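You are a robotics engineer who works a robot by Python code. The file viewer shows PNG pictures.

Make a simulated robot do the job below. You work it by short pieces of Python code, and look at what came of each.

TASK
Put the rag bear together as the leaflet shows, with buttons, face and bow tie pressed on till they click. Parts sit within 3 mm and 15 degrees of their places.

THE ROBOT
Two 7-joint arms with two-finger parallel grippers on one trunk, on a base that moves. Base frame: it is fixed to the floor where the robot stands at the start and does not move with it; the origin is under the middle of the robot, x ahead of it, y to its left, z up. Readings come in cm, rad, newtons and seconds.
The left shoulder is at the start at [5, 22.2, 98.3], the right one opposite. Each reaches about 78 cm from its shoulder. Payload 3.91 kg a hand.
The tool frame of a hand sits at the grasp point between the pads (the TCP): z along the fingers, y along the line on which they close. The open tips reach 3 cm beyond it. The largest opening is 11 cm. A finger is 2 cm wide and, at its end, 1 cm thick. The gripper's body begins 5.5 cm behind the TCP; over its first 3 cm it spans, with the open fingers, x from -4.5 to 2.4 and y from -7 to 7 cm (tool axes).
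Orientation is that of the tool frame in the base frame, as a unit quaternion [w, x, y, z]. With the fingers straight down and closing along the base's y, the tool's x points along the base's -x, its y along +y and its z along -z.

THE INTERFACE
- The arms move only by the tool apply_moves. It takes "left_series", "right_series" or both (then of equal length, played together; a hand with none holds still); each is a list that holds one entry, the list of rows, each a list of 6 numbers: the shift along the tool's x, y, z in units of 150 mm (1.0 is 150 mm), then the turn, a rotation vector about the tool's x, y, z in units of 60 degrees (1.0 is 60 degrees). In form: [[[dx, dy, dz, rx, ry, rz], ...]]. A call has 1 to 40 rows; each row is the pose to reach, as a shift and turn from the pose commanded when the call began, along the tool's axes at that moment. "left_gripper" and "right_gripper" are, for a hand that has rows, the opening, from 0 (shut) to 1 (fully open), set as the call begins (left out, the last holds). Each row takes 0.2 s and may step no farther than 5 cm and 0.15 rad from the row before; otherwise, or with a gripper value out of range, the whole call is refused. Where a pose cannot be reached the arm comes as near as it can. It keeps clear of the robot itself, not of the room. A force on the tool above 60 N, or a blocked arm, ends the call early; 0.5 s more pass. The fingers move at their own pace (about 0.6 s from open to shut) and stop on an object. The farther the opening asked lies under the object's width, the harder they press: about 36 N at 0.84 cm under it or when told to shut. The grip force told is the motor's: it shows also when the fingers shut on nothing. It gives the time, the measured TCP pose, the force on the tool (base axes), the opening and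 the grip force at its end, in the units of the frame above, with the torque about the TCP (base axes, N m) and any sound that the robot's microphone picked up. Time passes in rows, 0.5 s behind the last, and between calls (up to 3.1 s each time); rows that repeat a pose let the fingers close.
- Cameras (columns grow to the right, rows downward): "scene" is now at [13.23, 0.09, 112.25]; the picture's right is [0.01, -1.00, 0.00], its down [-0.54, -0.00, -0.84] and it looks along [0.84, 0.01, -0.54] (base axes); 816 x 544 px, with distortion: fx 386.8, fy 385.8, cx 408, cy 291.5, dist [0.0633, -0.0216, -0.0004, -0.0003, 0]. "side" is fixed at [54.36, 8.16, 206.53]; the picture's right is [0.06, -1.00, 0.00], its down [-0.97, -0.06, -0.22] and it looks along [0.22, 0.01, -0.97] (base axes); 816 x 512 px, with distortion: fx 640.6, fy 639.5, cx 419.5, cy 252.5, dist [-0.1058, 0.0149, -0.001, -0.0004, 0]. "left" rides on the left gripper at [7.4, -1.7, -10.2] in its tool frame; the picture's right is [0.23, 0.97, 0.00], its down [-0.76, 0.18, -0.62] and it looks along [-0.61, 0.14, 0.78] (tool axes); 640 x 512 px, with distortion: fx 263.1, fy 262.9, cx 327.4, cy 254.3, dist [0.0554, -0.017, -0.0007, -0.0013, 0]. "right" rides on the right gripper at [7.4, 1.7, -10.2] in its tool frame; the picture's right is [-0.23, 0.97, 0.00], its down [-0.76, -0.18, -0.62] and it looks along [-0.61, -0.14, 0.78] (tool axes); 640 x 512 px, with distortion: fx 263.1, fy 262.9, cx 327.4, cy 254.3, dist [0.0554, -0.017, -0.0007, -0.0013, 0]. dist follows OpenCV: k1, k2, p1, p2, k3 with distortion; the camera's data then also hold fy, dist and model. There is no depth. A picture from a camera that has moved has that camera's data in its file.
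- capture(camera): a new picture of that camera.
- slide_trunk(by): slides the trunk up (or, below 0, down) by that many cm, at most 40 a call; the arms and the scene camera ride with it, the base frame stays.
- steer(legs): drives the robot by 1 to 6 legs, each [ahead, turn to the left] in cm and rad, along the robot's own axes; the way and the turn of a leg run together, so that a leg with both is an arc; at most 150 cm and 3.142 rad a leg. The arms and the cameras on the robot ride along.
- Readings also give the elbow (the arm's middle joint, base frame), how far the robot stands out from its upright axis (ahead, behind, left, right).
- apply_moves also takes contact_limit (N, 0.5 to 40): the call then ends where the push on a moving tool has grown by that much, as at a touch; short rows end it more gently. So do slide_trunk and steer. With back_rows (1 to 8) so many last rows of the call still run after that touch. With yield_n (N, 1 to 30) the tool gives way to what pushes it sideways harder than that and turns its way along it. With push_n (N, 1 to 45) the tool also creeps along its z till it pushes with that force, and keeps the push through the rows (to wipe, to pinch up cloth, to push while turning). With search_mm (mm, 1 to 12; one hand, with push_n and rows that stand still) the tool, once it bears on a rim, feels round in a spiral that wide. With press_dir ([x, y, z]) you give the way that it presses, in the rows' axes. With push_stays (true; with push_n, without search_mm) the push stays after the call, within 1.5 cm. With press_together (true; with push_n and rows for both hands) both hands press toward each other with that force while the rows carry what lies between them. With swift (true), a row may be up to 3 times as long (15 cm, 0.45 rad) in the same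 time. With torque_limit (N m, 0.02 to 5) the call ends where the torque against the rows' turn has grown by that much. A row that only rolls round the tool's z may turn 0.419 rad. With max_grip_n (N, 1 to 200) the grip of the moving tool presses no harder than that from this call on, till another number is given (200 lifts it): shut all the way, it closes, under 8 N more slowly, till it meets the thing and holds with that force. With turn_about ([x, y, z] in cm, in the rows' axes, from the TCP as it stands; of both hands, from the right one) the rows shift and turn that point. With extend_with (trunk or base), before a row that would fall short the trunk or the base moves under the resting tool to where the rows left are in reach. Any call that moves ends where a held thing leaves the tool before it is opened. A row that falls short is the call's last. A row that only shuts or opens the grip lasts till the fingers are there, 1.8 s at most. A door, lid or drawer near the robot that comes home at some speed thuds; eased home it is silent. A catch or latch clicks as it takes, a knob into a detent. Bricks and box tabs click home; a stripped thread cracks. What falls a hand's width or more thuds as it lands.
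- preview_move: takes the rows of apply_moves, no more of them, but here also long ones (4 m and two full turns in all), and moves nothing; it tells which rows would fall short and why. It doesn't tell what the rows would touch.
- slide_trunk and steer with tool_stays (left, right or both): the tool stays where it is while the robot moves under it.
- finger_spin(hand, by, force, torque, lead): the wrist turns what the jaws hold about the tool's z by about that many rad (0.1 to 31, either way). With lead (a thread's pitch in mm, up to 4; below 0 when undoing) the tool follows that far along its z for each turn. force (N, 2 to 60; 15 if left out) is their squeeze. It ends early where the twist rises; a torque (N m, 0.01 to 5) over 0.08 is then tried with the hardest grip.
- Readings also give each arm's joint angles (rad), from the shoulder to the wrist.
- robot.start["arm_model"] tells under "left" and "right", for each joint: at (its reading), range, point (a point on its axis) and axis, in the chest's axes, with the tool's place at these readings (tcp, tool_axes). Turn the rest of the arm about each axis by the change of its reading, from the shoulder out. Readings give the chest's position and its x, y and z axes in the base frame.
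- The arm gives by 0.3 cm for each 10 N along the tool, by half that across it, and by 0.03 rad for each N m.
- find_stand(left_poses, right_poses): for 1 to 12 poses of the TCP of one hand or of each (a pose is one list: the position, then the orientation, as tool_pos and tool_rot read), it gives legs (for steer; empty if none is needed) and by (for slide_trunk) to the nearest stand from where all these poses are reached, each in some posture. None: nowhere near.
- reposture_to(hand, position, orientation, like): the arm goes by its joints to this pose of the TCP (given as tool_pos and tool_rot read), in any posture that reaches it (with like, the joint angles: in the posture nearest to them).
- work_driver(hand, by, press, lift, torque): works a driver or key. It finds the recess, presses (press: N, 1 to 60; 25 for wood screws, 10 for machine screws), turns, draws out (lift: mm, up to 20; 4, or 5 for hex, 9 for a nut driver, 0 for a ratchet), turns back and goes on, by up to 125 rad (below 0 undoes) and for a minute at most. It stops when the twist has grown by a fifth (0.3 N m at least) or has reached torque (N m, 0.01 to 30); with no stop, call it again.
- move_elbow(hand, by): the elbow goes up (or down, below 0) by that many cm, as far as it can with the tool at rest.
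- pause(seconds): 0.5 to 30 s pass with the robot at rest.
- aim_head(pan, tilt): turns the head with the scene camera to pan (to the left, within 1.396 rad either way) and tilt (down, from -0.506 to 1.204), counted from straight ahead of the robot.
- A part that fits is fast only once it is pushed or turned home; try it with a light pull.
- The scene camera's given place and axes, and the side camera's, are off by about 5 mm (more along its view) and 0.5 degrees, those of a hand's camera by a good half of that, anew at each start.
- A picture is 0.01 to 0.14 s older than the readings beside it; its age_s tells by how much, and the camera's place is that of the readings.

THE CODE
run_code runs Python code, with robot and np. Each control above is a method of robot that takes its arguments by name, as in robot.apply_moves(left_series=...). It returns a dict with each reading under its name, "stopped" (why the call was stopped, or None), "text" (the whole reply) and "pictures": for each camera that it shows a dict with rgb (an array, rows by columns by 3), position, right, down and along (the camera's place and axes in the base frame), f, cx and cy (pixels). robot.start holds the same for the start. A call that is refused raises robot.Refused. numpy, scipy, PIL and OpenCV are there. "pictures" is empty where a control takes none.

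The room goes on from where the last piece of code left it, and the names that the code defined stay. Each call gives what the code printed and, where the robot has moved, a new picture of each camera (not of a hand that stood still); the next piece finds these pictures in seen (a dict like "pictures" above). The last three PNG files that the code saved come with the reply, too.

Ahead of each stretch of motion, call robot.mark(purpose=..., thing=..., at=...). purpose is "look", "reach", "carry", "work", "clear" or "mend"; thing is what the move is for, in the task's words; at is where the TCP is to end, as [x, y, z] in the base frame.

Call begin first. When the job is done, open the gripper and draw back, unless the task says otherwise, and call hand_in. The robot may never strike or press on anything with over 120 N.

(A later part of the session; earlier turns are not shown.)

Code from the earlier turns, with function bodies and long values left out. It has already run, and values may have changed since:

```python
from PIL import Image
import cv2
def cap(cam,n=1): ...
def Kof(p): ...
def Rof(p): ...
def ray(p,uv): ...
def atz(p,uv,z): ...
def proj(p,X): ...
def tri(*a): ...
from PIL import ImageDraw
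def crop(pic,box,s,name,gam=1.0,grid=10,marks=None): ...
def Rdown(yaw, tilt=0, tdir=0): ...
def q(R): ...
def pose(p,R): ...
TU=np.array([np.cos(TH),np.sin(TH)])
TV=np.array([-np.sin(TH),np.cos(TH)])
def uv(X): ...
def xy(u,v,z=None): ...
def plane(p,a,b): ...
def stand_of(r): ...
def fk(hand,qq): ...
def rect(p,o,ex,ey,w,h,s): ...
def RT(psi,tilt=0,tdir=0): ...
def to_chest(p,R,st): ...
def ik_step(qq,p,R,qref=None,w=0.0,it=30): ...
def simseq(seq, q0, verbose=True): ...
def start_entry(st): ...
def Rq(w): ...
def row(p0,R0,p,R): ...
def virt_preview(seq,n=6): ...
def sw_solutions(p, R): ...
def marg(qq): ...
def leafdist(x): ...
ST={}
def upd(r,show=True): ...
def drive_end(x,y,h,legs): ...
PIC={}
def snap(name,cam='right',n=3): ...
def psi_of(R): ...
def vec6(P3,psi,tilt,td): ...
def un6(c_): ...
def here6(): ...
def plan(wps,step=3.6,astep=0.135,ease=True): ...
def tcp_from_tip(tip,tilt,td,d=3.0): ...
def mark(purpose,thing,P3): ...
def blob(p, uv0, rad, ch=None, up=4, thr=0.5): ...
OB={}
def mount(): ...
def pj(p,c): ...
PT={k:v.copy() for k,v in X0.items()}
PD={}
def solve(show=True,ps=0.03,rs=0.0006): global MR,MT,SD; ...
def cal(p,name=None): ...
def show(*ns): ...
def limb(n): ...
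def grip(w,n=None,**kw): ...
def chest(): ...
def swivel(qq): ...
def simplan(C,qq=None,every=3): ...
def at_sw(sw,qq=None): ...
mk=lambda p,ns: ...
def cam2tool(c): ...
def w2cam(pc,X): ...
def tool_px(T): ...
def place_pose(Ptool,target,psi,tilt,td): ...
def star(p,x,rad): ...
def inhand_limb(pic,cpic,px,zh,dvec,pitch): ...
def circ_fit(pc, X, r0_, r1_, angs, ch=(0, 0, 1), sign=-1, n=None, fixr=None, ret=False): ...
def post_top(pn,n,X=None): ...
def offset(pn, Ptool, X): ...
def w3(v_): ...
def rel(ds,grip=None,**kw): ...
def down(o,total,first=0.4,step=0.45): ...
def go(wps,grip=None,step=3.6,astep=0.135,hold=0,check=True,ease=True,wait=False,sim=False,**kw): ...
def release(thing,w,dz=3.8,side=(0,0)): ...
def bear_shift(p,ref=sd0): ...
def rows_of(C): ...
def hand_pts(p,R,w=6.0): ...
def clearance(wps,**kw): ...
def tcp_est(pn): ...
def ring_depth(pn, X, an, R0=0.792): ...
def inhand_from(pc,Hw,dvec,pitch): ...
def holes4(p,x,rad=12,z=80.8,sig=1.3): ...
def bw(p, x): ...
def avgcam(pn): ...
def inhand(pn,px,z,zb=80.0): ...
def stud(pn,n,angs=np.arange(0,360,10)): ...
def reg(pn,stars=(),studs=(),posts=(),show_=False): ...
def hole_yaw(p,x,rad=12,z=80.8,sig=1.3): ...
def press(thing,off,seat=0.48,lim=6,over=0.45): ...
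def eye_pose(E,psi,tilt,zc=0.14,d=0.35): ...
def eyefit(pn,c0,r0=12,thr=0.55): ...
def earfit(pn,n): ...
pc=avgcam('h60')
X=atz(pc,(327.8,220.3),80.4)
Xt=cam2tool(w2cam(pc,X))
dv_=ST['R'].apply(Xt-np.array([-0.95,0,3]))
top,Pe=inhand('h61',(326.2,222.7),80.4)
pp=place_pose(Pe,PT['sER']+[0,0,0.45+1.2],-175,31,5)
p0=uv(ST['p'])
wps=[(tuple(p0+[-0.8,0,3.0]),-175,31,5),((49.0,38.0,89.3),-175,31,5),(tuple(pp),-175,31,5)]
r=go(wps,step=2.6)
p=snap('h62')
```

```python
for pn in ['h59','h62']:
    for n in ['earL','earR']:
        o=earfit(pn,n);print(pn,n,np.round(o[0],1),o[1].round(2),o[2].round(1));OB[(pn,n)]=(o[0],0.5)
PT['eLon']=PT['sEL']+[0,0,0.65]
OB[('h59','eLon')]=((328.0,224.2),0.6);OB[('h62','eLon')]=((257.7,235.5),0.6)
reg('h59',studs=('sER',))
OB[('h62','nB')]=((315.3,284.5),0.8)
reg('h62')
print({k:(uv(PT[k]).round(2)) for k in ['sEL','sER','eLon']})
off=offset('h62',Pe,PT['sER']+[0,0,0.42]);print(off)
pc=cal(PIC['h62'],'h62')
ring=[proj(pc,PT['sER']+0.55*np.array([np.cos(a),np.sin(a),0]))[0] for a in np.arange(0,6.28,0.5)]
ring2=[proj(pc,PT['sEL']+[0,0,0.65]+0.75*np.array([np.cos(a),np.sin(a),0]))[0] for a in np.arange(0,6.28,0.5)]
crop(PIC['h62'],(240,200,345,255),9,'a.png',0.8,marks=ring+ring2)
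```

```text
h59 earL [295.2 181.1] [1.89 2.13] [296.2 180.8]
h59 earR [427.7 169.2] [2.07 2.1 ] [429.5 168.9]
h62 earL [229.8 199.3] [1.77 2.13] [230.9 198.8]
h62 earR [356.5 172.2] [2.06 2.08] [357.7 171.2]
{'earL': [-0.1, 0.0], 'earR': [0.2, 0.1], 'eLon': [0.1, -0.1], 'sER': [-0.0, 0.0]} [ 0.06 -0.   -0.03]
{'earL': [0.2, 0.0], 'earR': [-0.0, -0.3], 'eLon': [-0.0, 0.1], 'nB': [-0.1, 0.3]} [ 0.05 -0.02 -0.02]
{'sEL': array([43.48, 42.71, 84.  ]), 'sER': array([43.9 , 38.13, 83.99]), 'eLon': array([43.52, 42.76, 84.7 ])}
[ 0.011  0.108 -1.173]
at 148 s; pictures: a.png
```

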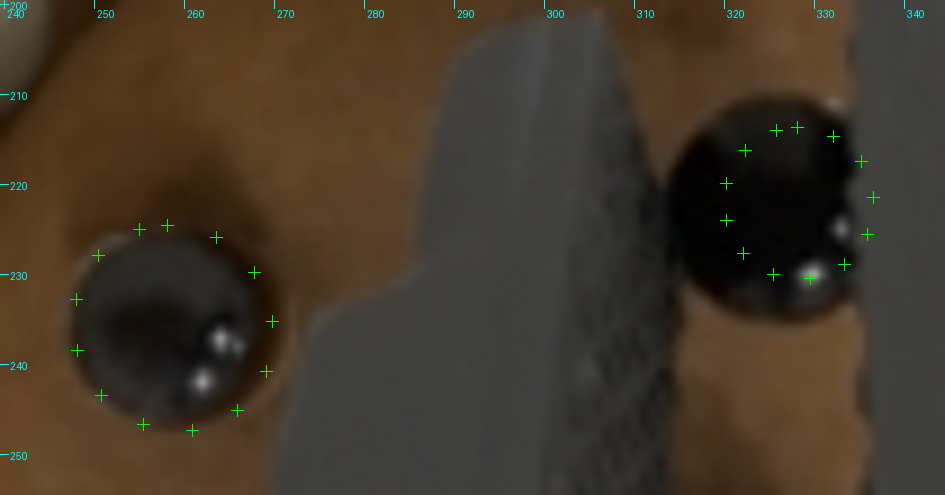

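```python
r=press('right eye',off+[0,0.02,0],seat=0.42,lim=7,over=0.45)
p=snap('h63'); crop(p,(200,150,400,310),4.5,'a.png',0.7)
```

```text
t 149.5 stop None uvz [42.93 38.02 87.35] F [-0.2, -1.2, 6.5] M [-0.03, -0.05, -0.04] w 1.38 g 21.2 q [ 1.25  1.01 -1.27  1.61 -2.17  1.27  0.96] elb [ 15.5  14.4 102.6] chz 107.81 ['heard: snap']
went 1.46 of 1.59
at 150 s; pictures: scene, right, side, a.png
```

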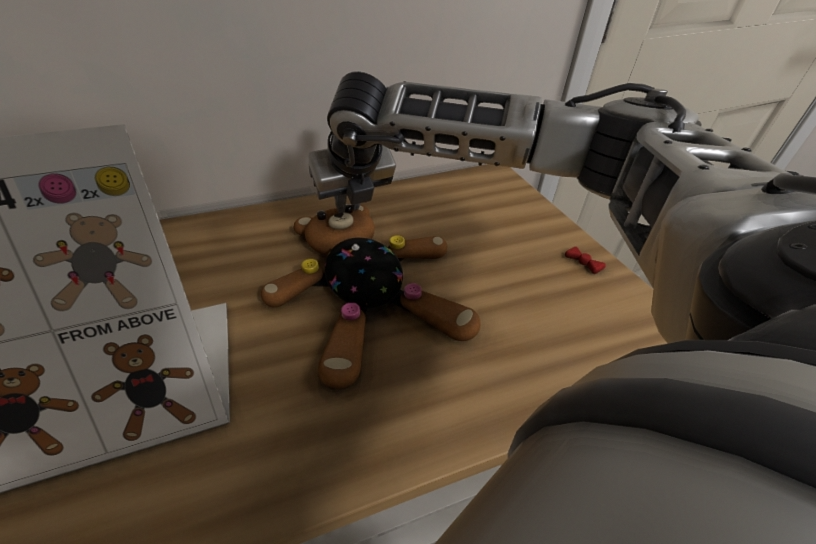

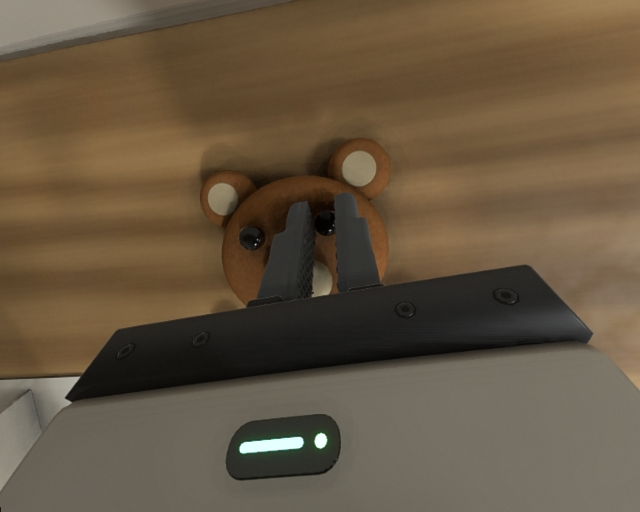

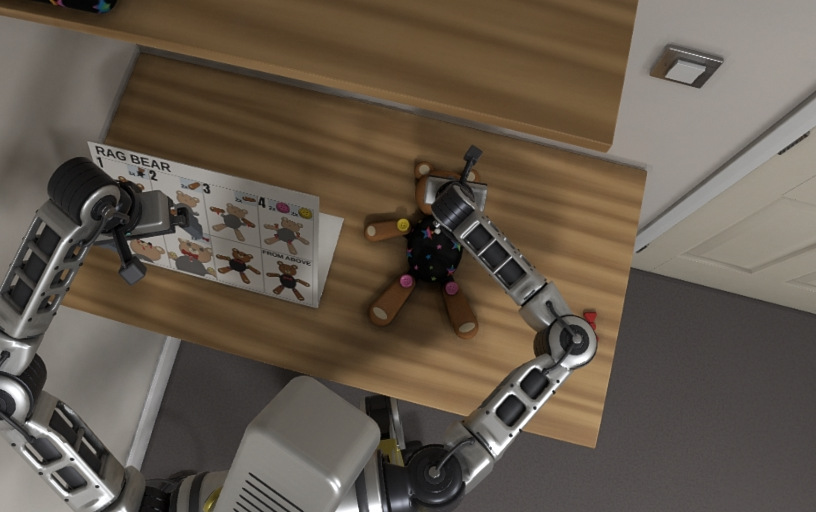

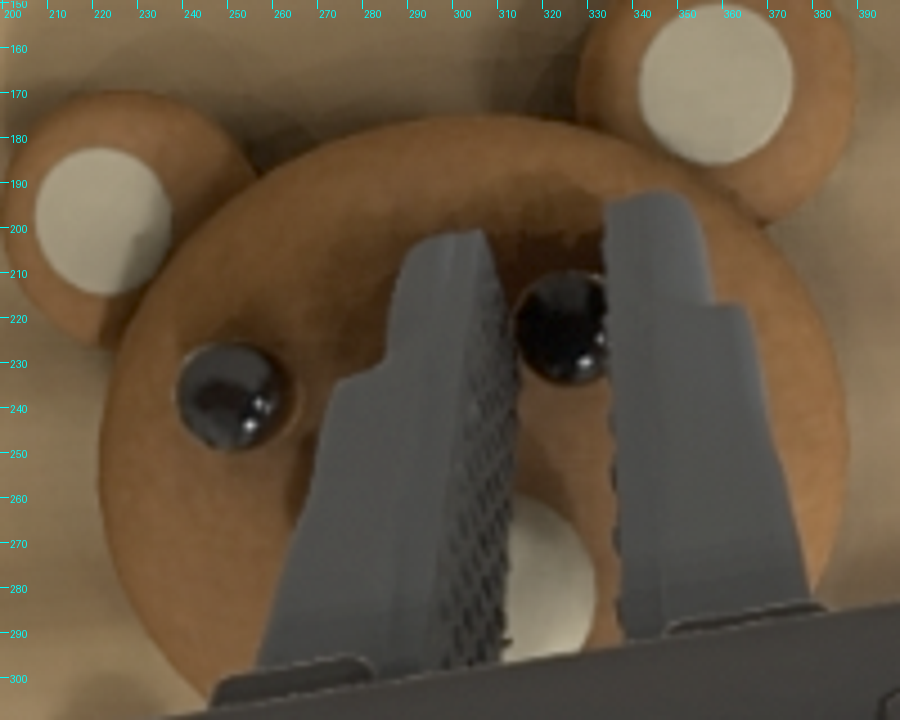

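```python
c=snap('sc13','scene',5)
ims=[]
for pn in ['sd7','sc13','h35','h36']:
    p=PIC[pn];pc=cal(p,pn if pn in PD else None);x=proj(pc,PT['bow'])[0];d=w2cam(pc,PT['bow'])[2];print(pn,x.round(1),round(d,1))
    h=int(4.2*pc['f']/d)+3;box=(int(x[0])-h,int(x[1])-h,int(x[0])+h,int(x[1])+h)
    ims.append(crop(p,box,480/(2*h),None,0.7,grid=10,marks=[x]).resize((480,480)))
im=Image.new('RGB',(960,960))
for i,a in enumerate(ims): im.paste(a,(480*(i%2),480*(i//2)))
im.save('a.png')
print([(k,v) for k,v in OB.items() if k[1]=='bow'])
```

```text
sd7 [591.5 326. ] 125.2
sc13 [585.3 256.7] 61.4
h35 [473.6 169.8] 12.7
h36 [473.7 169.5] 12.7
[(('sc0', 'bow'), ((561.3, 264.3), 0.8)), (('sd0', 'bow'), ((591.5, 326.0), 0.8))]
at 150 s; pictures: a.png
```

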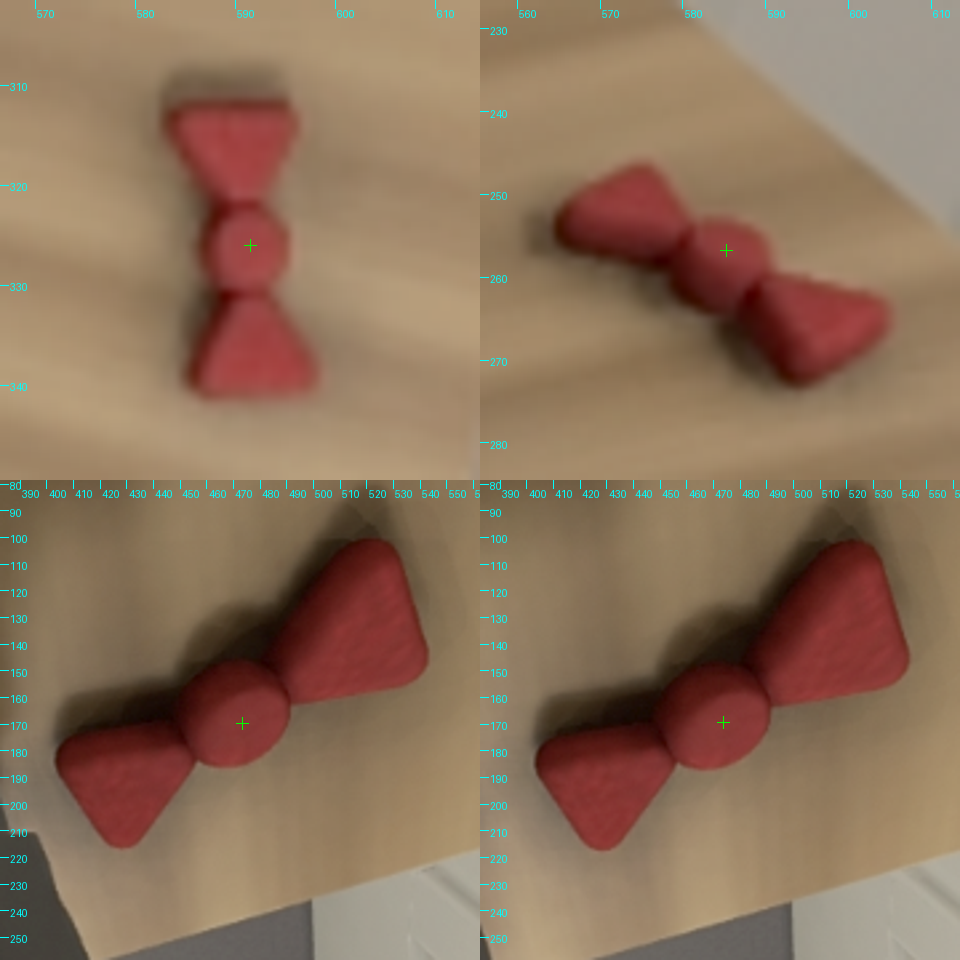

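```python
ims=[]
for pn in ['sd7','h35','h36','sc13']:
    p=PIC[pn];pc=cal(p,pn if pn in PD else None)
    o=xy(23.3+4,5.4+4,80.6);a=rect(pc,o,-np.r_[TV,0],-np.r_[TU,0],8,8,60)
    m=(a[...,0].astype(float)>1.75*a[...,1].astype(float))&(a[...,0]>25)
    k,L,st,ce=cv2.connectedComponentsWithStats(m.astype(np.uint8));l=1+np.argmax(st[1:,4]);ys,xs=np.nonzero(L==l)
    U=27.3-ys/60;V=9.4-xs/60;C=np.cov(U,V);w_,e_=np.linalg.eigh(C);ax=e_[:,1]*np.sign(e_[0,1]);s_=(U-U.mean())*ax[0]+(V-V.mean())*ax[1];t_=-(U-U.mean())*ax[1]+(V-V.mean())*ax[0]
    print(pn,'centre',round(U.mean(),2),round(V.mean(),2),'head',round(np.degrees(np.arctan2(ax[1],ax[0])),1),'len',s_.min().round(2),s_.max().round(2),'wid',t_.min().round(2),t_.max().round(2),'profile',[round(np.ptp(t_[abs(abs(s_)-x)<0.04]),2) for x in (0,0.4,0.7,0.9,1.0,1.1,1.2,1.5,2,2.5)])
    im=Image.fromarray((255*(a/255.)**0.7).astype(np.uint8));d=ImageDraw.Draw(im)
    for i in range(9): d.line([(i*60,0),(i*60,480)],fill=(0,200,200));d.line([(0,i*60),(480,i*60)],fill=(0,200,200))
    ims.append(im)
im=Image.new('RGB',(960,960))
for i,a in enumerate(ims): im.paste(a,(480*(i%2),480*(i//2)))
im.save('a.png')
```

```text
sd7 centre 23.24 5.44 head 16.2 len -3.02 3.01 wid -1.38 1.37 profile [np.float64(1.88), np.float64(1.78), np.float64(1.51), np.float64(1.47), np.float64(1.5), np.float64(1.54), np.float64(1.62), np.float64(1.95), np.float64(2.47), np.float64(2.73)]
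h35 centre 23.22 5.41 head 16.1 len -2.95 2.93 wid -1.43 1.53 profile [np.float64(2.12), np.float64(1.99), np.float64(1.43), np.float64(1.11), np.float64(1.27), np.float64(1.43), np.float64(1.6), np.float64(1.97), np.float64(2.57), np.float64(2.95)]
h36 centre 23.21 5.36 head 16.1 len -2.96 2.95 wid -1.44 1.56 profile [np.float64(2.15), np.float64(2.02), np.float64(1.58), np.float64(1.09), np.float64(1.3), np.float64(1.46), np.float64(1.58), np.float64(1.98), np.float64(2.56), np.float64(2.97)]
sc13 centre 23.1 5.54 head 14.5 len -3.08 3.13 wid -1.84 1.84 profile [np.float64(2.82), np.float64(2.95), np.float64(2.81), np.float64(2.78), np.float64(2.73), np.float64(2.67), np.float64(2.68), np.float64(3.03), np.float64(3.63), np.float64(3.37)]
at 150 s; pictures: a.png
```

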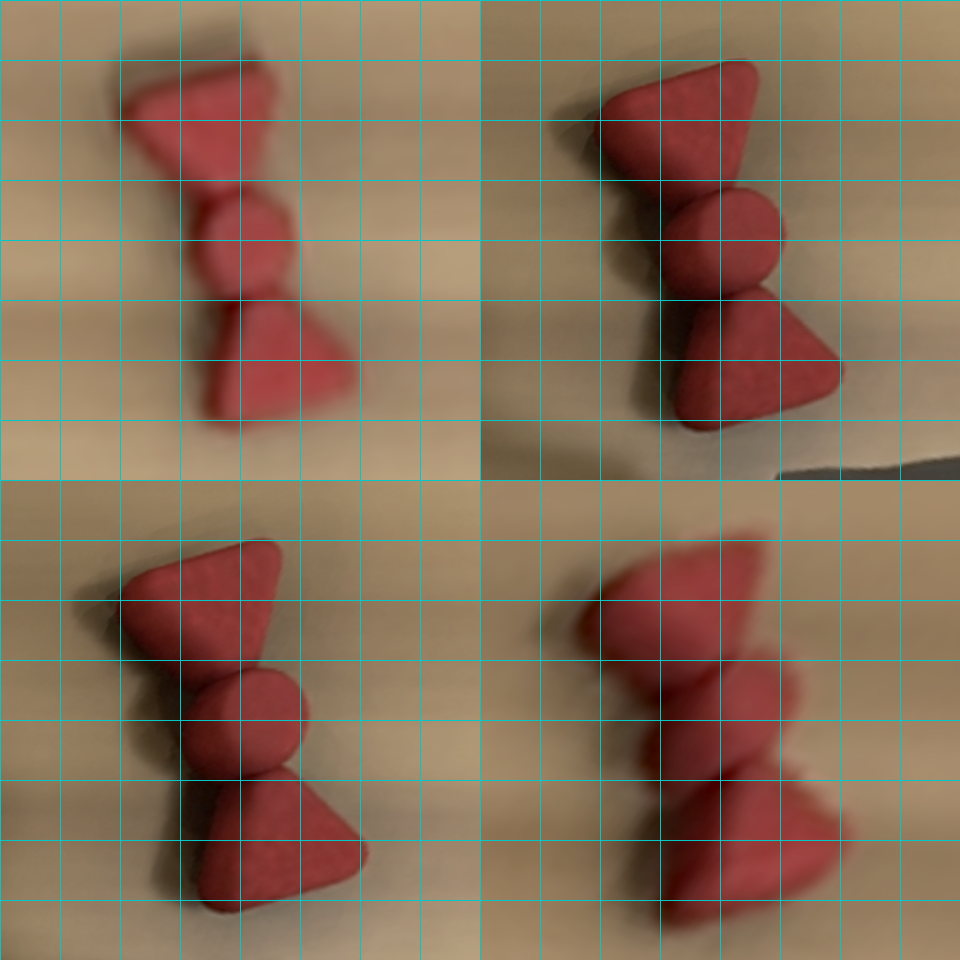

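```python
r=release('right eye',2.7,3.0,side=(0.4,0))
p=snap('h64'); crop(p,(200,130,400,290),4.5,'a.png',0.7)
B=np.array([23.22,5.40,83.28])
wps=[((37,29,91.5),-152,19,5),((27.5,13,90.5),-100,3,5),((23.6,6.1,86.6),-77,0,0),(tuple(B),-73.9,0,0)]
clearance(wps,step=3.4)
go(wps,step=3.4,sim=3)
```

```text
t 151.3 stop None uvz [43.28 38.01 90.06] F [1.1, -0.5, -0.1] M [0.01, 0.02, 0.02] w 2.68 g 0.1 q [ 1.3   1.   -1.24  1.59 -2.13  1.33  0.92] elb [ 15.8  14.7 103.8] chz 107.8 []
0 [  42.   36.   90. -171.   28.    3.] wrist 23.7 fore 23.7 hand 19.9 maxu 47.6 tipz 87.2 bodyz 93.0 elb [ 15.  13. 104.] j [1.06 1.63 1.36 0.83] 0.0
1 [  40.   34.   91. -165.   25.    2.] wrist 26.1 fore 26.1 hand 21.7 maxu 46.6 tipz 87.5 bodyz 93.8 elb [ 14.  11. 105.] j [1.14 1.68 1.4  0.68] 0.0
2 [  38.   31.   91. -158.   22.    2.] wrist 28.5 fore 28.5 hand 23.2 maxu 45.5 tipz 87.8 bodyz 94.6 elb [ 12.   9. 106.] j [1.22 1.73 1.43 0.52] 0.0
3 [  37.   29.   91. -151.   19.    2.] wrist 30.9 fore 30.9 hand 25.0 maxu 44.4 tipz 87.8 bodyz 95.0 elb [ 11.   8. 106.] j [1.3  1.76 1.46 0.36] 0.0
4 [  35.   26.   91. -144.   16.    1.] wrist 33.1 fore 33.1 hand 27.0 maxu 43.2 tipz 87.8 bodyz 95.3 elb [  9.   7. 107.] j [1.37 1.78 1.47 0.19] 0.0
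5 [  34.   24.   91. -137.   13.    1.] wrist 35.2 fore 35.2 hand 29.2 maxu 41.9 tipz 87.7 bodyz 95.5 elb [  8.   5. 107.] j [1.43 1.79 1.49 0.02] 0.0
6 [  33.   22.   91. -130.   11.    1.] wrist 37.3 fore 37.3 hand 30.0 maxu 40.4 tipz 87.7 bodyz 95.6 elb [  6.   4. 107.] j [ 1.49  1.8   1.51 -0.15] 0.0
7 [  31.   20.   91. -123.    9.    1.] wrist 39.4 fore 39.4 hand 30.9 maxu 38.8 tipz 87.7 bodyz 95.7 elb [  5.   4. 108.] j [ 1.55  1.8   1.52 -0.33] 0.0
8 [  30.   18.   91. -116.    7.    1.] wrist 41.4 fore 41.4 hand 32.0 maxu 37.1 tipz 87.6 bodyz 95.8 elb [  3.   3. 108.] j [ 1.6   1.79  1.53 -0.51] 0.0
9 [  29.   16.   91. -109.    5.    0.] wrist 43.5 fore 43.5 hand 33.4 maxu 35.1 tipz 87.5 bodyz 95.8 elb [  2.   2. 109.] j [ 1.66  1.79  1.53 -0.69] 0.0
10 [  28.   13.   91. -102.    3.    0.] wrist 45.6 fore 45.6 hand 35.2 maxu 33.6 tipz 87.3 bodyz 95.7 elb [  0.   2. 109.] j [ 1.72  1.78  1.53 -0.88] 0.0
11 [ 26.  11.  90. -94.   2.   0.] wrist 47.8 fore 47.8 hand 37.2 maxu 32.2 tipz 86.9 bodyz 95.4 elb [ -1.   1. 110.] j [ 1.78  1.78  1.52 -1.08] 0.0
12 [ 25.   9.  89. -87.   1.   0.] wrist 50.1 fore 50.1 hand 39.3 maxu 31.0 tipz 86.1 bodyz 94.5 elb [ -3.   1. 110.] j [ 1.83  1.76  1.48 -1.27] 0.0
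13 [ 24.   7.  87. -79.   0.   0.] wrist 52.2 fore 52.2 hand 41.2 maxu 30.1 tipz 84.5 bodyz 93.0 elb [ -4.   1. 110.] j [ 1.88  1.75  1.43 -1.47] 0.0
14 [ 23.   6.  85. -75.   0.   0.] wrist 53.3 fore 53.3 hand 42.2 maxu 29.6 tipz 81.6 bodyz 90.1 elb [ -4.   1. 111.] j [ 1.89  1.73  1.32 -1.59] 0.0
15 [ 23.   5.  83. -74.   0.   0.] wrist 53.5 fore 53.5 hand 42.4 maxu 29.5 tipz 80.3 bodyz 88.8 elb [ -4.   1. 110.] j [ 1.88  1.72  1.28 -1.61] 0.0
0 [  42.   36.   90. -171.   28.    3.] [ 1.31  1.06 -1.24  1.63 -2.07  1.36  0.83] sw 99 elb [ 15.  13. 104.] 0.0
3 [  37.   29.   91. -151.   19.    2.] [ 1.33  1.3  -1.23  1.76 -1.84  1.46  0.36] sw 97 elb [ 11.   8. 106.] 0.0
6 [  33.   22.   91. -130.   11.    1.] [ 1.32  1.49 -1.23  1.8  -1.68  1.51 -0.15] sw 94 elb [  6.   4. 107.] 0.0
9 [  29.   16.   91. -109.    5.    0.] [ 1.3   1.66 -1.26  1.79 -1.57  1.53 -0.69] sw 91 elb [  2.   2. 109.] 0.0
12 [ 25.   9.  89. -87.   1.   0.] [ 1.26  1.83 -1.33  1.76 -1.51  1.48 -1.27] sw 85 elb [ -3.   1. 110.] 0.0
15 [ 23.   5.  83. -74.   0.   0.] [ 1.21  1.88 -1.51  1.72 -1.5   1.28 -1.61] sw 75 elb [ -4.   1. 110.] 0.0
16 every row is in reach
at 151 s; pictures: scene, right, side, a.png
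```

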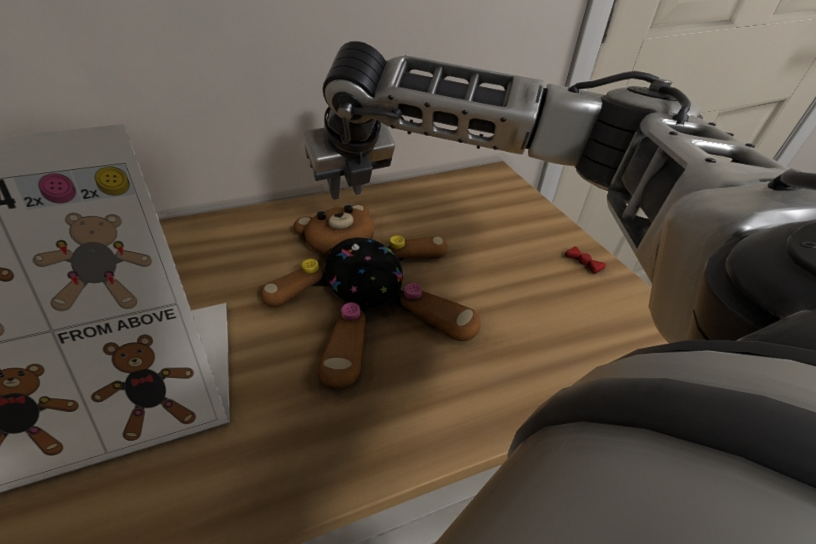

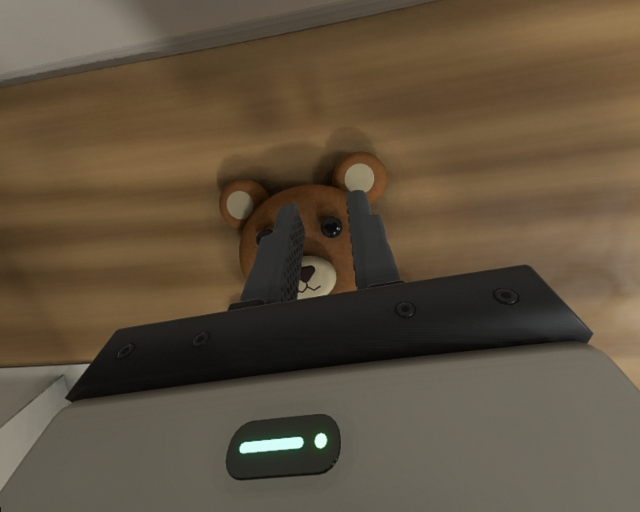

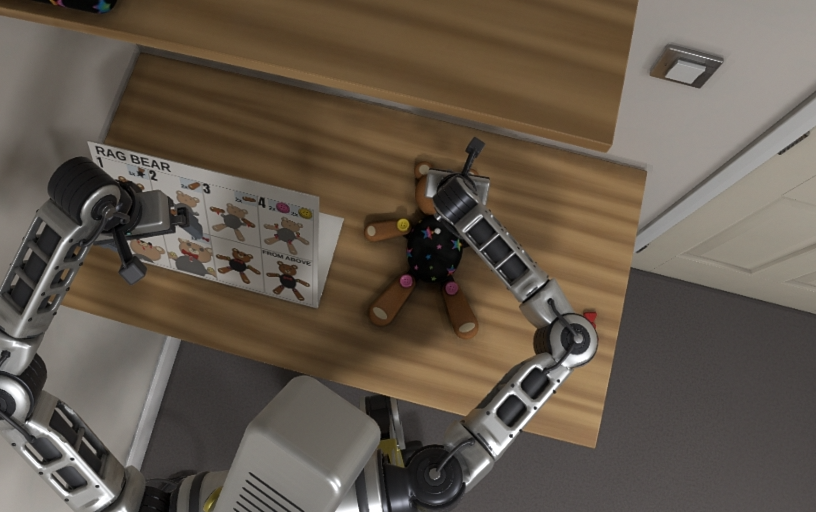

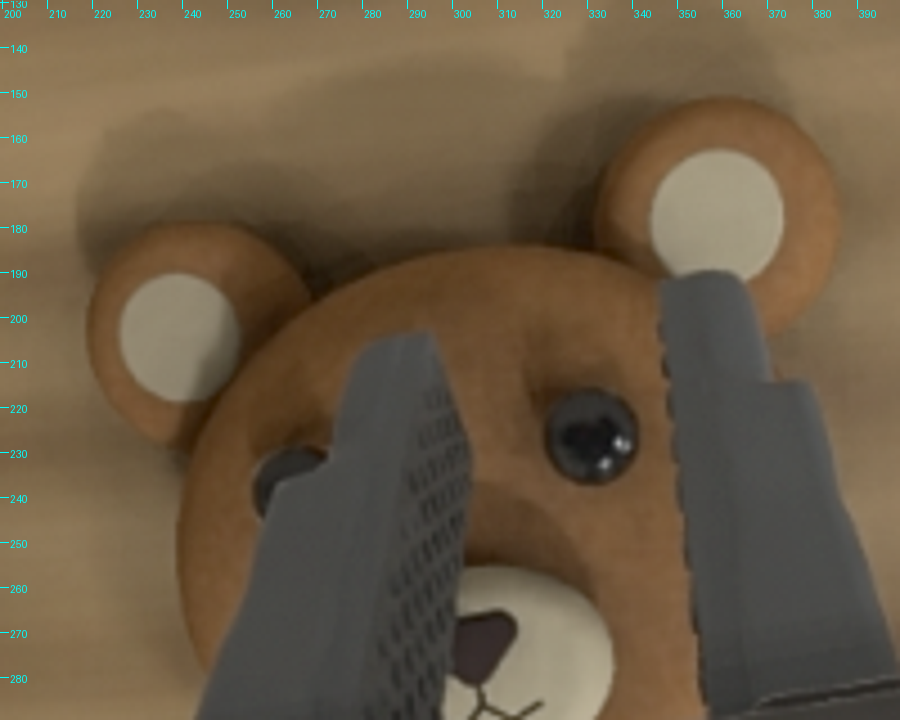

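```python
B=np.array([23.22,5.40,83.42])
wps=[((38,30,92),-154,20,5),((27.5,13,90.5),-100,3,5),((23.6,6.1,86.6),-77,0,0),(tuple(B),-73.9,0,0)]
mark('reach','bow tie',B)
r=go(wps,step=3.4,grip=7.7)
p=snap('h65'); crop(p,(230,150,430,290),4.5,'a.png',0.7)
print(psi_of(ST['R']))
```

```text
t 155.0 stop None uvz [23.27  5.37 83.36] F [0.6, -0.6, 0.3] M [0.01, -0.02, 0.0] w 7.66 g 0.1 q [ 1.25  1.88 -1.54  1.72 -1.52  1.28 -1.6 ] elb [ -4.1   0.4 110.6] chz 108.1 []
(np.float64(-73.9823396792977), np.float64(0.32404869257560276), np.float64(13.38383016035115))
at 155 s; pictures: scene, right, side, a.png
```

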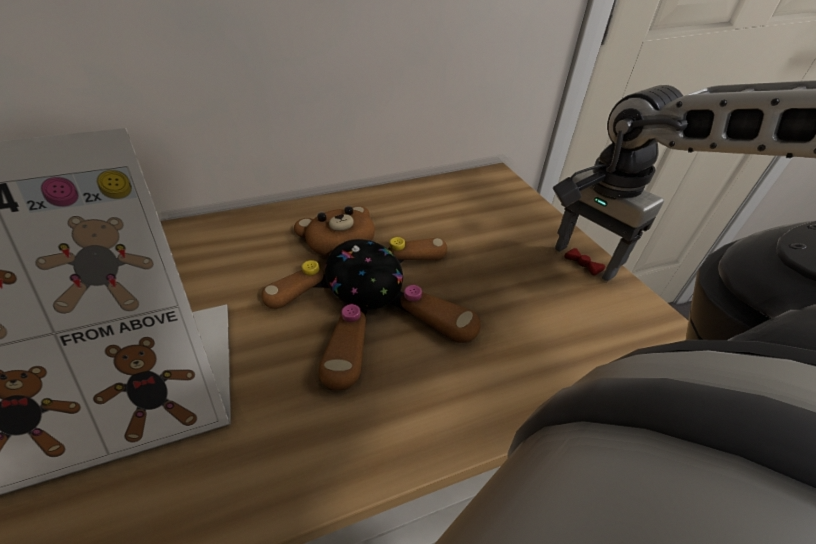

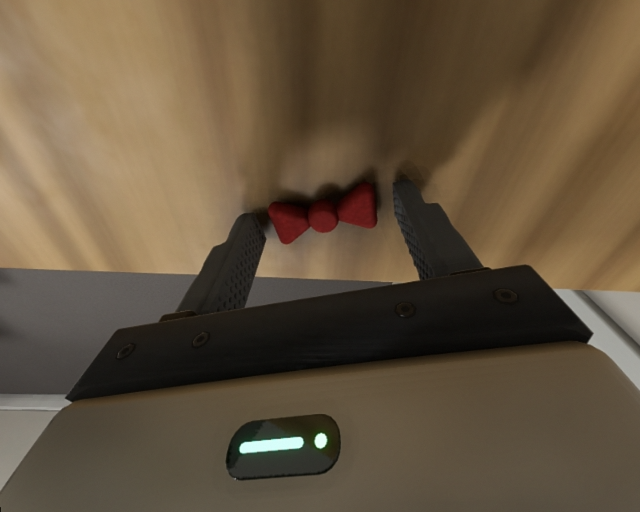

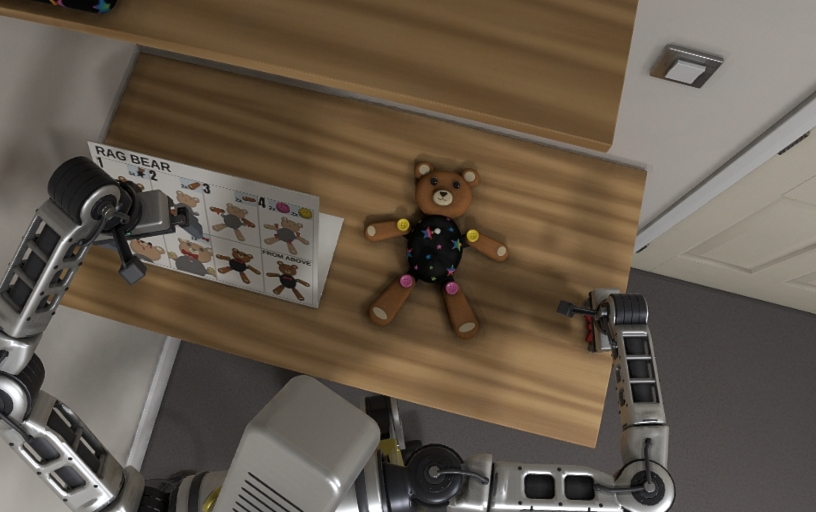

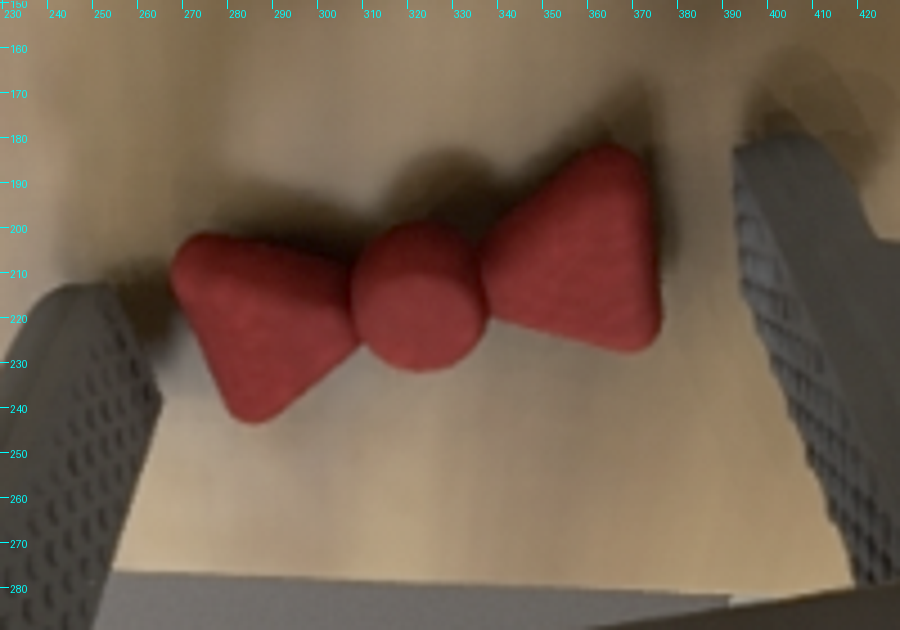

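```python
r=rel([(0,0,-0.21)],contact_limit=2.5)
if not r['stopped']:
    r=grip(0,25)
p=snap('h66'); crop(p,(250,165,400,265),6,'a.png',0.7)
```

```text
t 155.4 stop None uvz [23.28  5.23 83.32] F [-0.2, 0.1, -0.6] M [-0.01, 0.02, 0.01] w 7.66 g 0.1 q [ 1.25  1.88 -1.54  1.72 -1.52  1.27 -1.6 ] elb [ -4.1   0.4 110.6] chz 108.1 []
t 156.6 stop None uvz [23.3   5.42 83.26] F [-0.2, 0.1, -0.2] M [-0.01, 0.01, 0.01] w 5.62 g 24.4 q [ 1.25  1.88 -1.54  1.72 -1.52  1.27 -1.6 ] elb [ -4.    0.7 110.2] chz 108.1 []
at 157 s; pictures: scene, right, side, a.png
```

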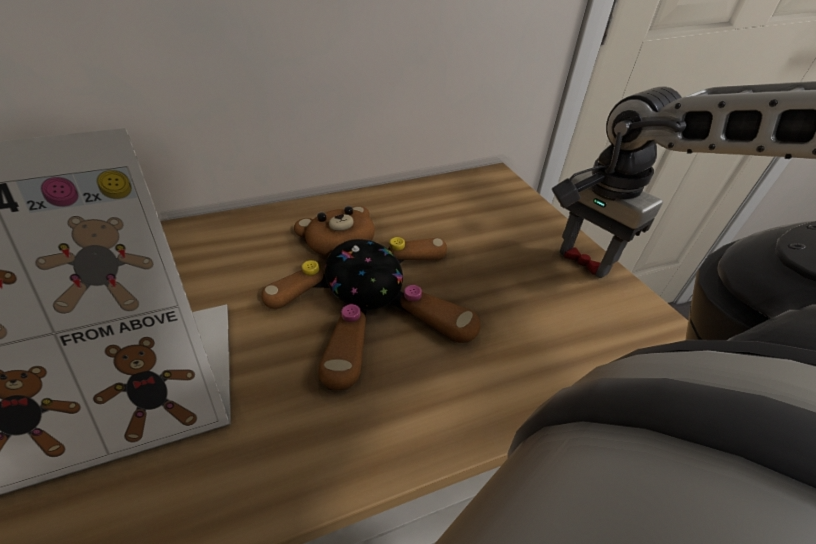

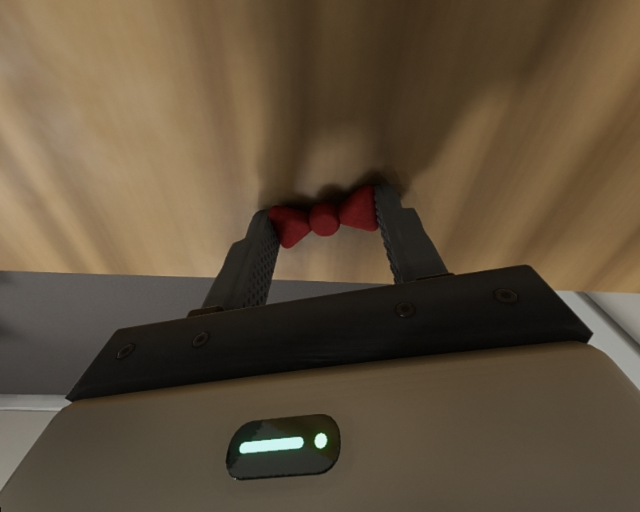

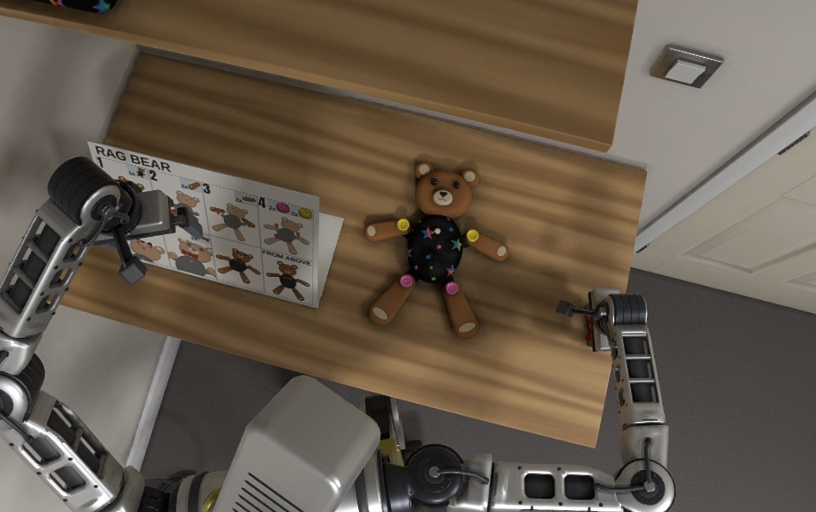

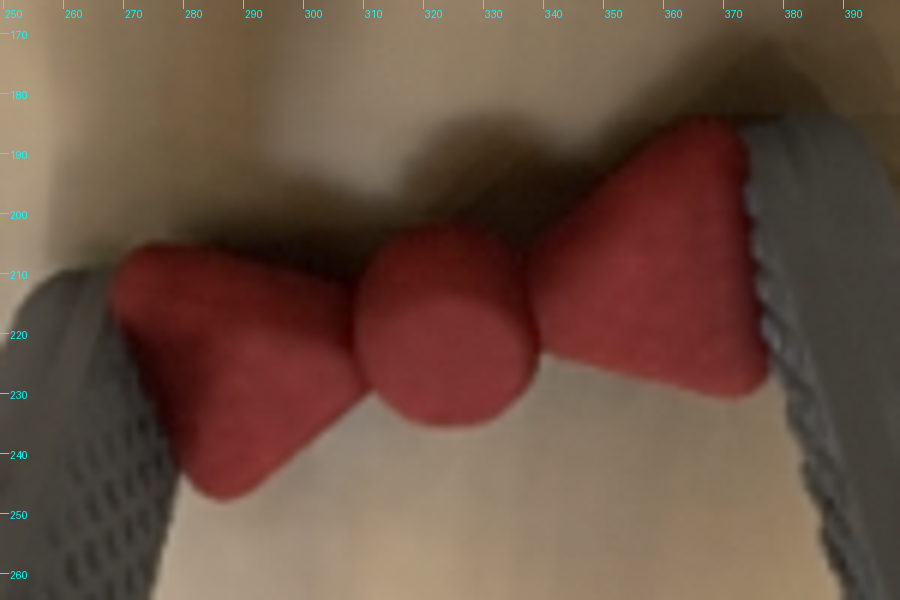

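```python
pc=avgcam('h66')
for px,zs in [((323.0,201.7),[80.0]),((323.6,213.7),[81.0,81.2,81.4]),((324.6,235.5),[81.0,81.2,81.4]),((323.7,218.6),[80.5,80.6,80.7]),((324.3,224.4),[81.1,81.3])]:
    for z in zs:
        X=atz(pc,px,z);print(px,z,cam2tool(w2cam(pc,X)).round(2))
for px in [(308.3,220),(339.2,219),(272,205),(286,247.5),(367,183.5),(372,230.5)]: print(px,cam2tool(w2cam(pc,atz(pc,px,80.55))).round(2))
```

```text
(323.0, 201.7) 80.0 [0.65 0.1  3.21]
(323.6, 213.7) 81.0 [0.46 0.1  2.21]
(323.6, 213.7) 81.2 [0.57 0.13 2.01]
(323.6, 213.7) 81.4 [0.68 0.16 1.81]
(324.6, 235.5) 81.0 [-0.93 -0.17  2.21]
(324.6, 235.5) 81.2 [-0.79 -0.14  2.01]
(324.6, 235.5) 81.4 [-0.66 -0.11  1.81]
(323.7, 218.6) 80.5 [-0.13 -0.04  2.71]
(323.7, 218.6) 80.6 [-0.07 -0.02  2.61]
(323.7, 218.6) 80.7 [-0.01 -0.01  2.51]
(324.3, 224.4) 81.1 [-0.14 -0.    2.11]
(324.3, 224.4) 81.3 [-0.02  0.03  1.91]
(308.3, 220) [ 0.01 -0.9   2.66]
(339.2, 219) [-0.32  0.81  2.67]
(272, 205) [ 1.35 -2.55  2.65]
(286, 247.5) [-1.56 -2.74  2.66]
(367, 183.5) [1.41 2.61 2.67]
(372, 230.5) [-1.51  2.51  2.68]
at 157 s; pictures: none, as the robot has not moved
```

```python
Pb=np.array([-0.09,-0.02,3.21])
pp=place_pose(Pb,PT['sBow']+[0,0,0.42+1.6],-174.8,0,0);print(pp)
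wps=[((23.6,6.4,86.5),-77,0,0),((27,17,90.3),-110,0,0),((32,33.5,90.6),-162,0,0),(tuple(pp),-174.8,0,0)]
clearance(wps,step=3.3)
mark('carry','bow tie',pp)
r=go(wps,step=3.3)
p=snap('h67'); crop(p,(220,60,440,290),4,'a.png',0.8)
```

```text
[33.803 39.505 89.456]
0 [ 23.   6.  85. -75.   0.  -0.] wrist 53.1 fore 53.1 hand 42.0 maxu 29.7 tipz 82.2 bodyz 90.7 elb [ -4.   1. 110.] j [ 1.88  1.73  1.35 -1.57] 0.0
1 [ 24.   8.  88. -81.   0.   0.] wrist 51.2 fore 51.2 hand 40.2 maxu 30.2 tipz 84.7 bodyz 93.2 elb [ -4.   1. 110.] j [ 1.86  1.76  1.44 -1.41] 0.0
2 [ 25.  10.  89. -89.   0.   0.] wrist 48.7 fore 48.7 hand 38.1 maxu 30.7 tipz 85.9 bodyz 94.4 elb [ -2.   1. 110.] j [ 1.81  1.79  1.5  -1.19] 0.0
3 [ 26.  13.  90. -97.   0.   0.] wrist 46.3 fore 46.3 hand 35.7 maxu 31.7 tipz 86.7 bodyz 95.2 elb [ -1.   1. 110.] j [ 1.76  1.81  1.54 -0.98] 0.0
4 [  26.   15.   90. -104.    0.    0.] wrist 43.8 fore 43.8 hand 33.5 maxu 32.6 tipz 87.1 bodyz 95.6 elb [  1.   2. 109.] j [ 1.7   1.83  1.57 -0.77] 0.0
5 [  27.   18.   90. -112.    0.    0.] wrist 41.3 fore 41.3 hand 31.5 maxu 34.5 tipz 87.3 bodyz 95.8 elb [  3.   3. 109.] j [ 1.63  1.83  1.59 -0.57] 0.0
6 [  28.   20.   90. -120.    0.    0.] wrist 38.9 fore 38.9 hand 30.0 maxu 36.3 tipz 87.4 bodyz 95.9 elb [  4.   3. 108.] j [ 1.56  1.83  1.61 -0.37] 0.0
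7 [  29.   22.   90. -127.    0.    0.] wrist 36.7 fore 36.7 hand 28.8 maxu 37.9 tipz 87.5 bodyz 96.0 elb [  6.   4. 108.] j [ 1.49  1.82  1.63 -0.18] 0.0
8 [  29.   25.   91. -135.    0.    0.] wrist 34.4 fore 34.4 hand 27.9 maxu 39.3 tipz 87.5 bodyz 96.0 elb [  8.   6. 107.] j [1.42 1.81 1.65 0.01] 0.0
9 [  30.   27.   91. -143.    0.    0.] wrist 32.1 fore 32.1 hand 26.0 maxu 40.5 tipz 87.6 bodyz 96.1 elb [  9.   7. 107.] j [1.35 1.79 1.67 0.19] 0.0
10 [  31.   29.   91. -151.    0.    0.] wrist 29.7 fore 29.7 hand 23.6 maxu 41.6 tipz 87.6 bodyz 96.1 elb [ 11.   8. 106.] j [1.27 1.76 1.68 0.37] 0.0
11 [  32.   32.   91. -158.    0.    0.] wrist 27.1 fore 27.1 hand 21.2 maxu 42.6 tipz 87.6 bodyz 96.1 elb [ 13.  10. 106.] j [1.18 1.71 1.7  0.55] 0.0
12 [  33.   35.   90. -166.    0.    0.] wrist 24.2 fore 24.2 hand 18.9 maxu 43.5 tipz 87.4 bodyz 95.9 elb [ 15.  13. 106.] j [1.08 1.66 1.71 0.72] 0.0
13 [  33.   38.   90. -172.    0.    0.] wrist 21.3 fore 21.3 hand 15.9 maxu 44.2 tipz 86.8 bodyz 95.3 elb [ 16.  15. 105.] j [0.98 1.59 1.7  0.86] 0.0
14 [  34.   40.   89. -175.    0.    0.] wrist 20.2 fore 20.2 hand 14.8 maxu 44.5 tipz 86.5 bodyz 95.0 elb [ 17.  16. 105.] j [0.94 1.55 1.7  0.91] 0.0
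t 160.1 stop None uvz [33.59 39.47 89.22] F [0.0, -0.7, -0.9] M [-0.01, 0.02, 0.0] w 5.62 g 24.0 q [ 1.33  0.93 -1.22  1.56 -1.72  1.72  0.91] elb [ 16.6  16.6 104.2] chz 108.1 []
at 160 s; pictures: scene, right, side, a.png
```

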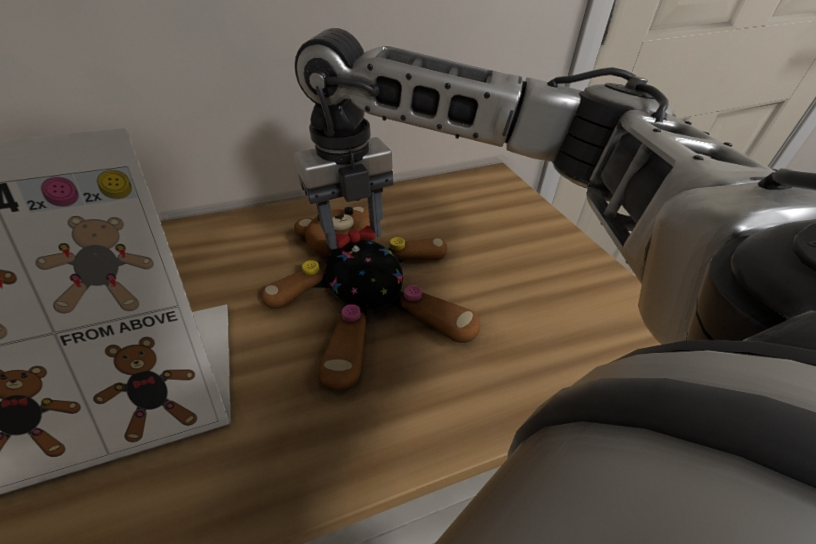

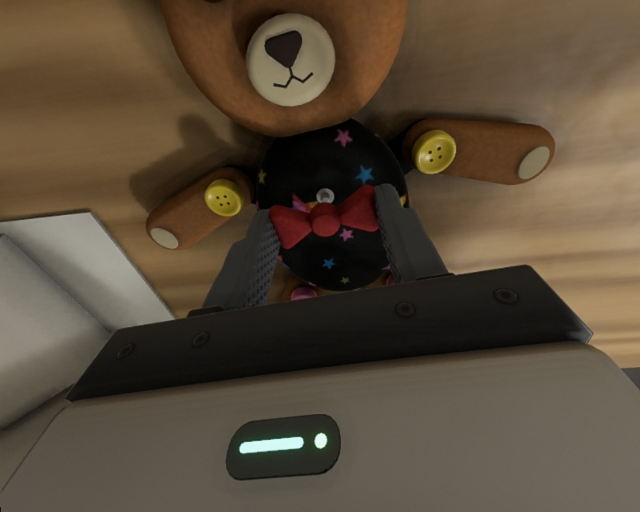

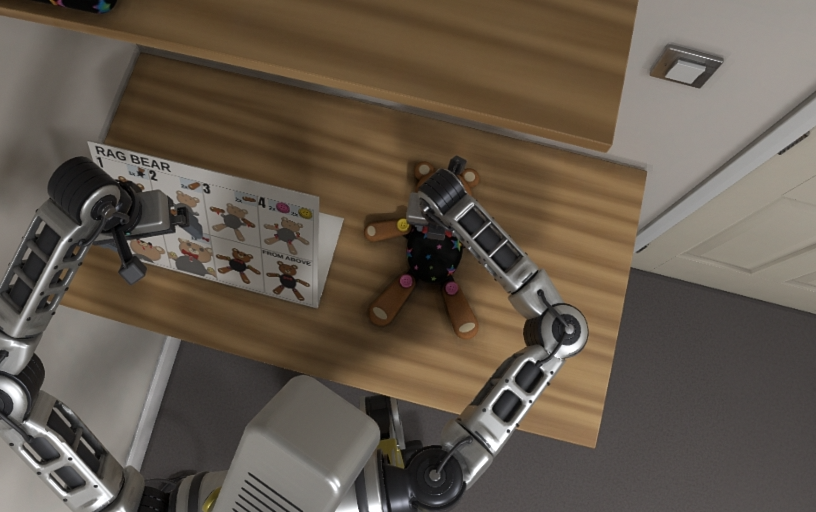

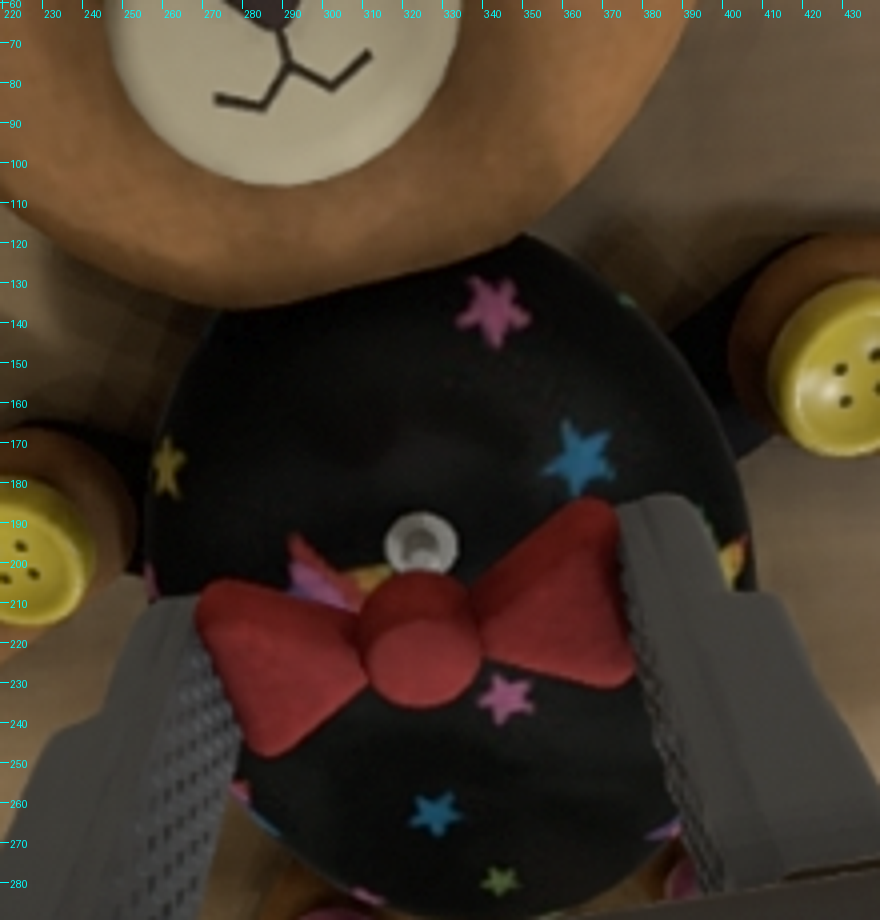

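```python
p=PIC['h67'];pc=cal(p,None)
print({n:proj(pc,PT[n])[0].round(0) for n in ['g1','g2','pk1','pk2','bl1','bl2','sBow','nJ','nA','nB']})
OB[('h67','nJ')]=((291.4,75.4),0.6);OB[('h67','nA')]=((273.0,84.0),0.7);OB[('h67','nB')]=((311.3,72.7),0.7)
o_=circ_fit(pc,PT['sBow'],0.4,0.8,np.arange(0,360,10));print(o_)
crop(p,(300,180,350,240),14,'a.png',0.8,grid=5,marks=[proj(pc,PT['sBow']+0.55*np.array([np.cos(a),np.sin(a),0]))[0] for a in np.arange(0,6.28,0.5)])
```

```text
{'g1': array([357., 289.]), 'g2': array([345., 280.]), 'pk1': array([311., 284.]), 'pk2': array([346., 235.]), 'bl1': array([329., 264.]), 'bl2': array([365., 175.]), 'sBow': array([325., 197.]), 'nJ': array([292.,  74.]), 'nA': array([274.,  84.]), 'nB': array([312.,  73.])}
(array([87.398,  6.334, 84.226]), np.float64(0.553), 0.006, 36)
at 160 s; pictures: a.png
```

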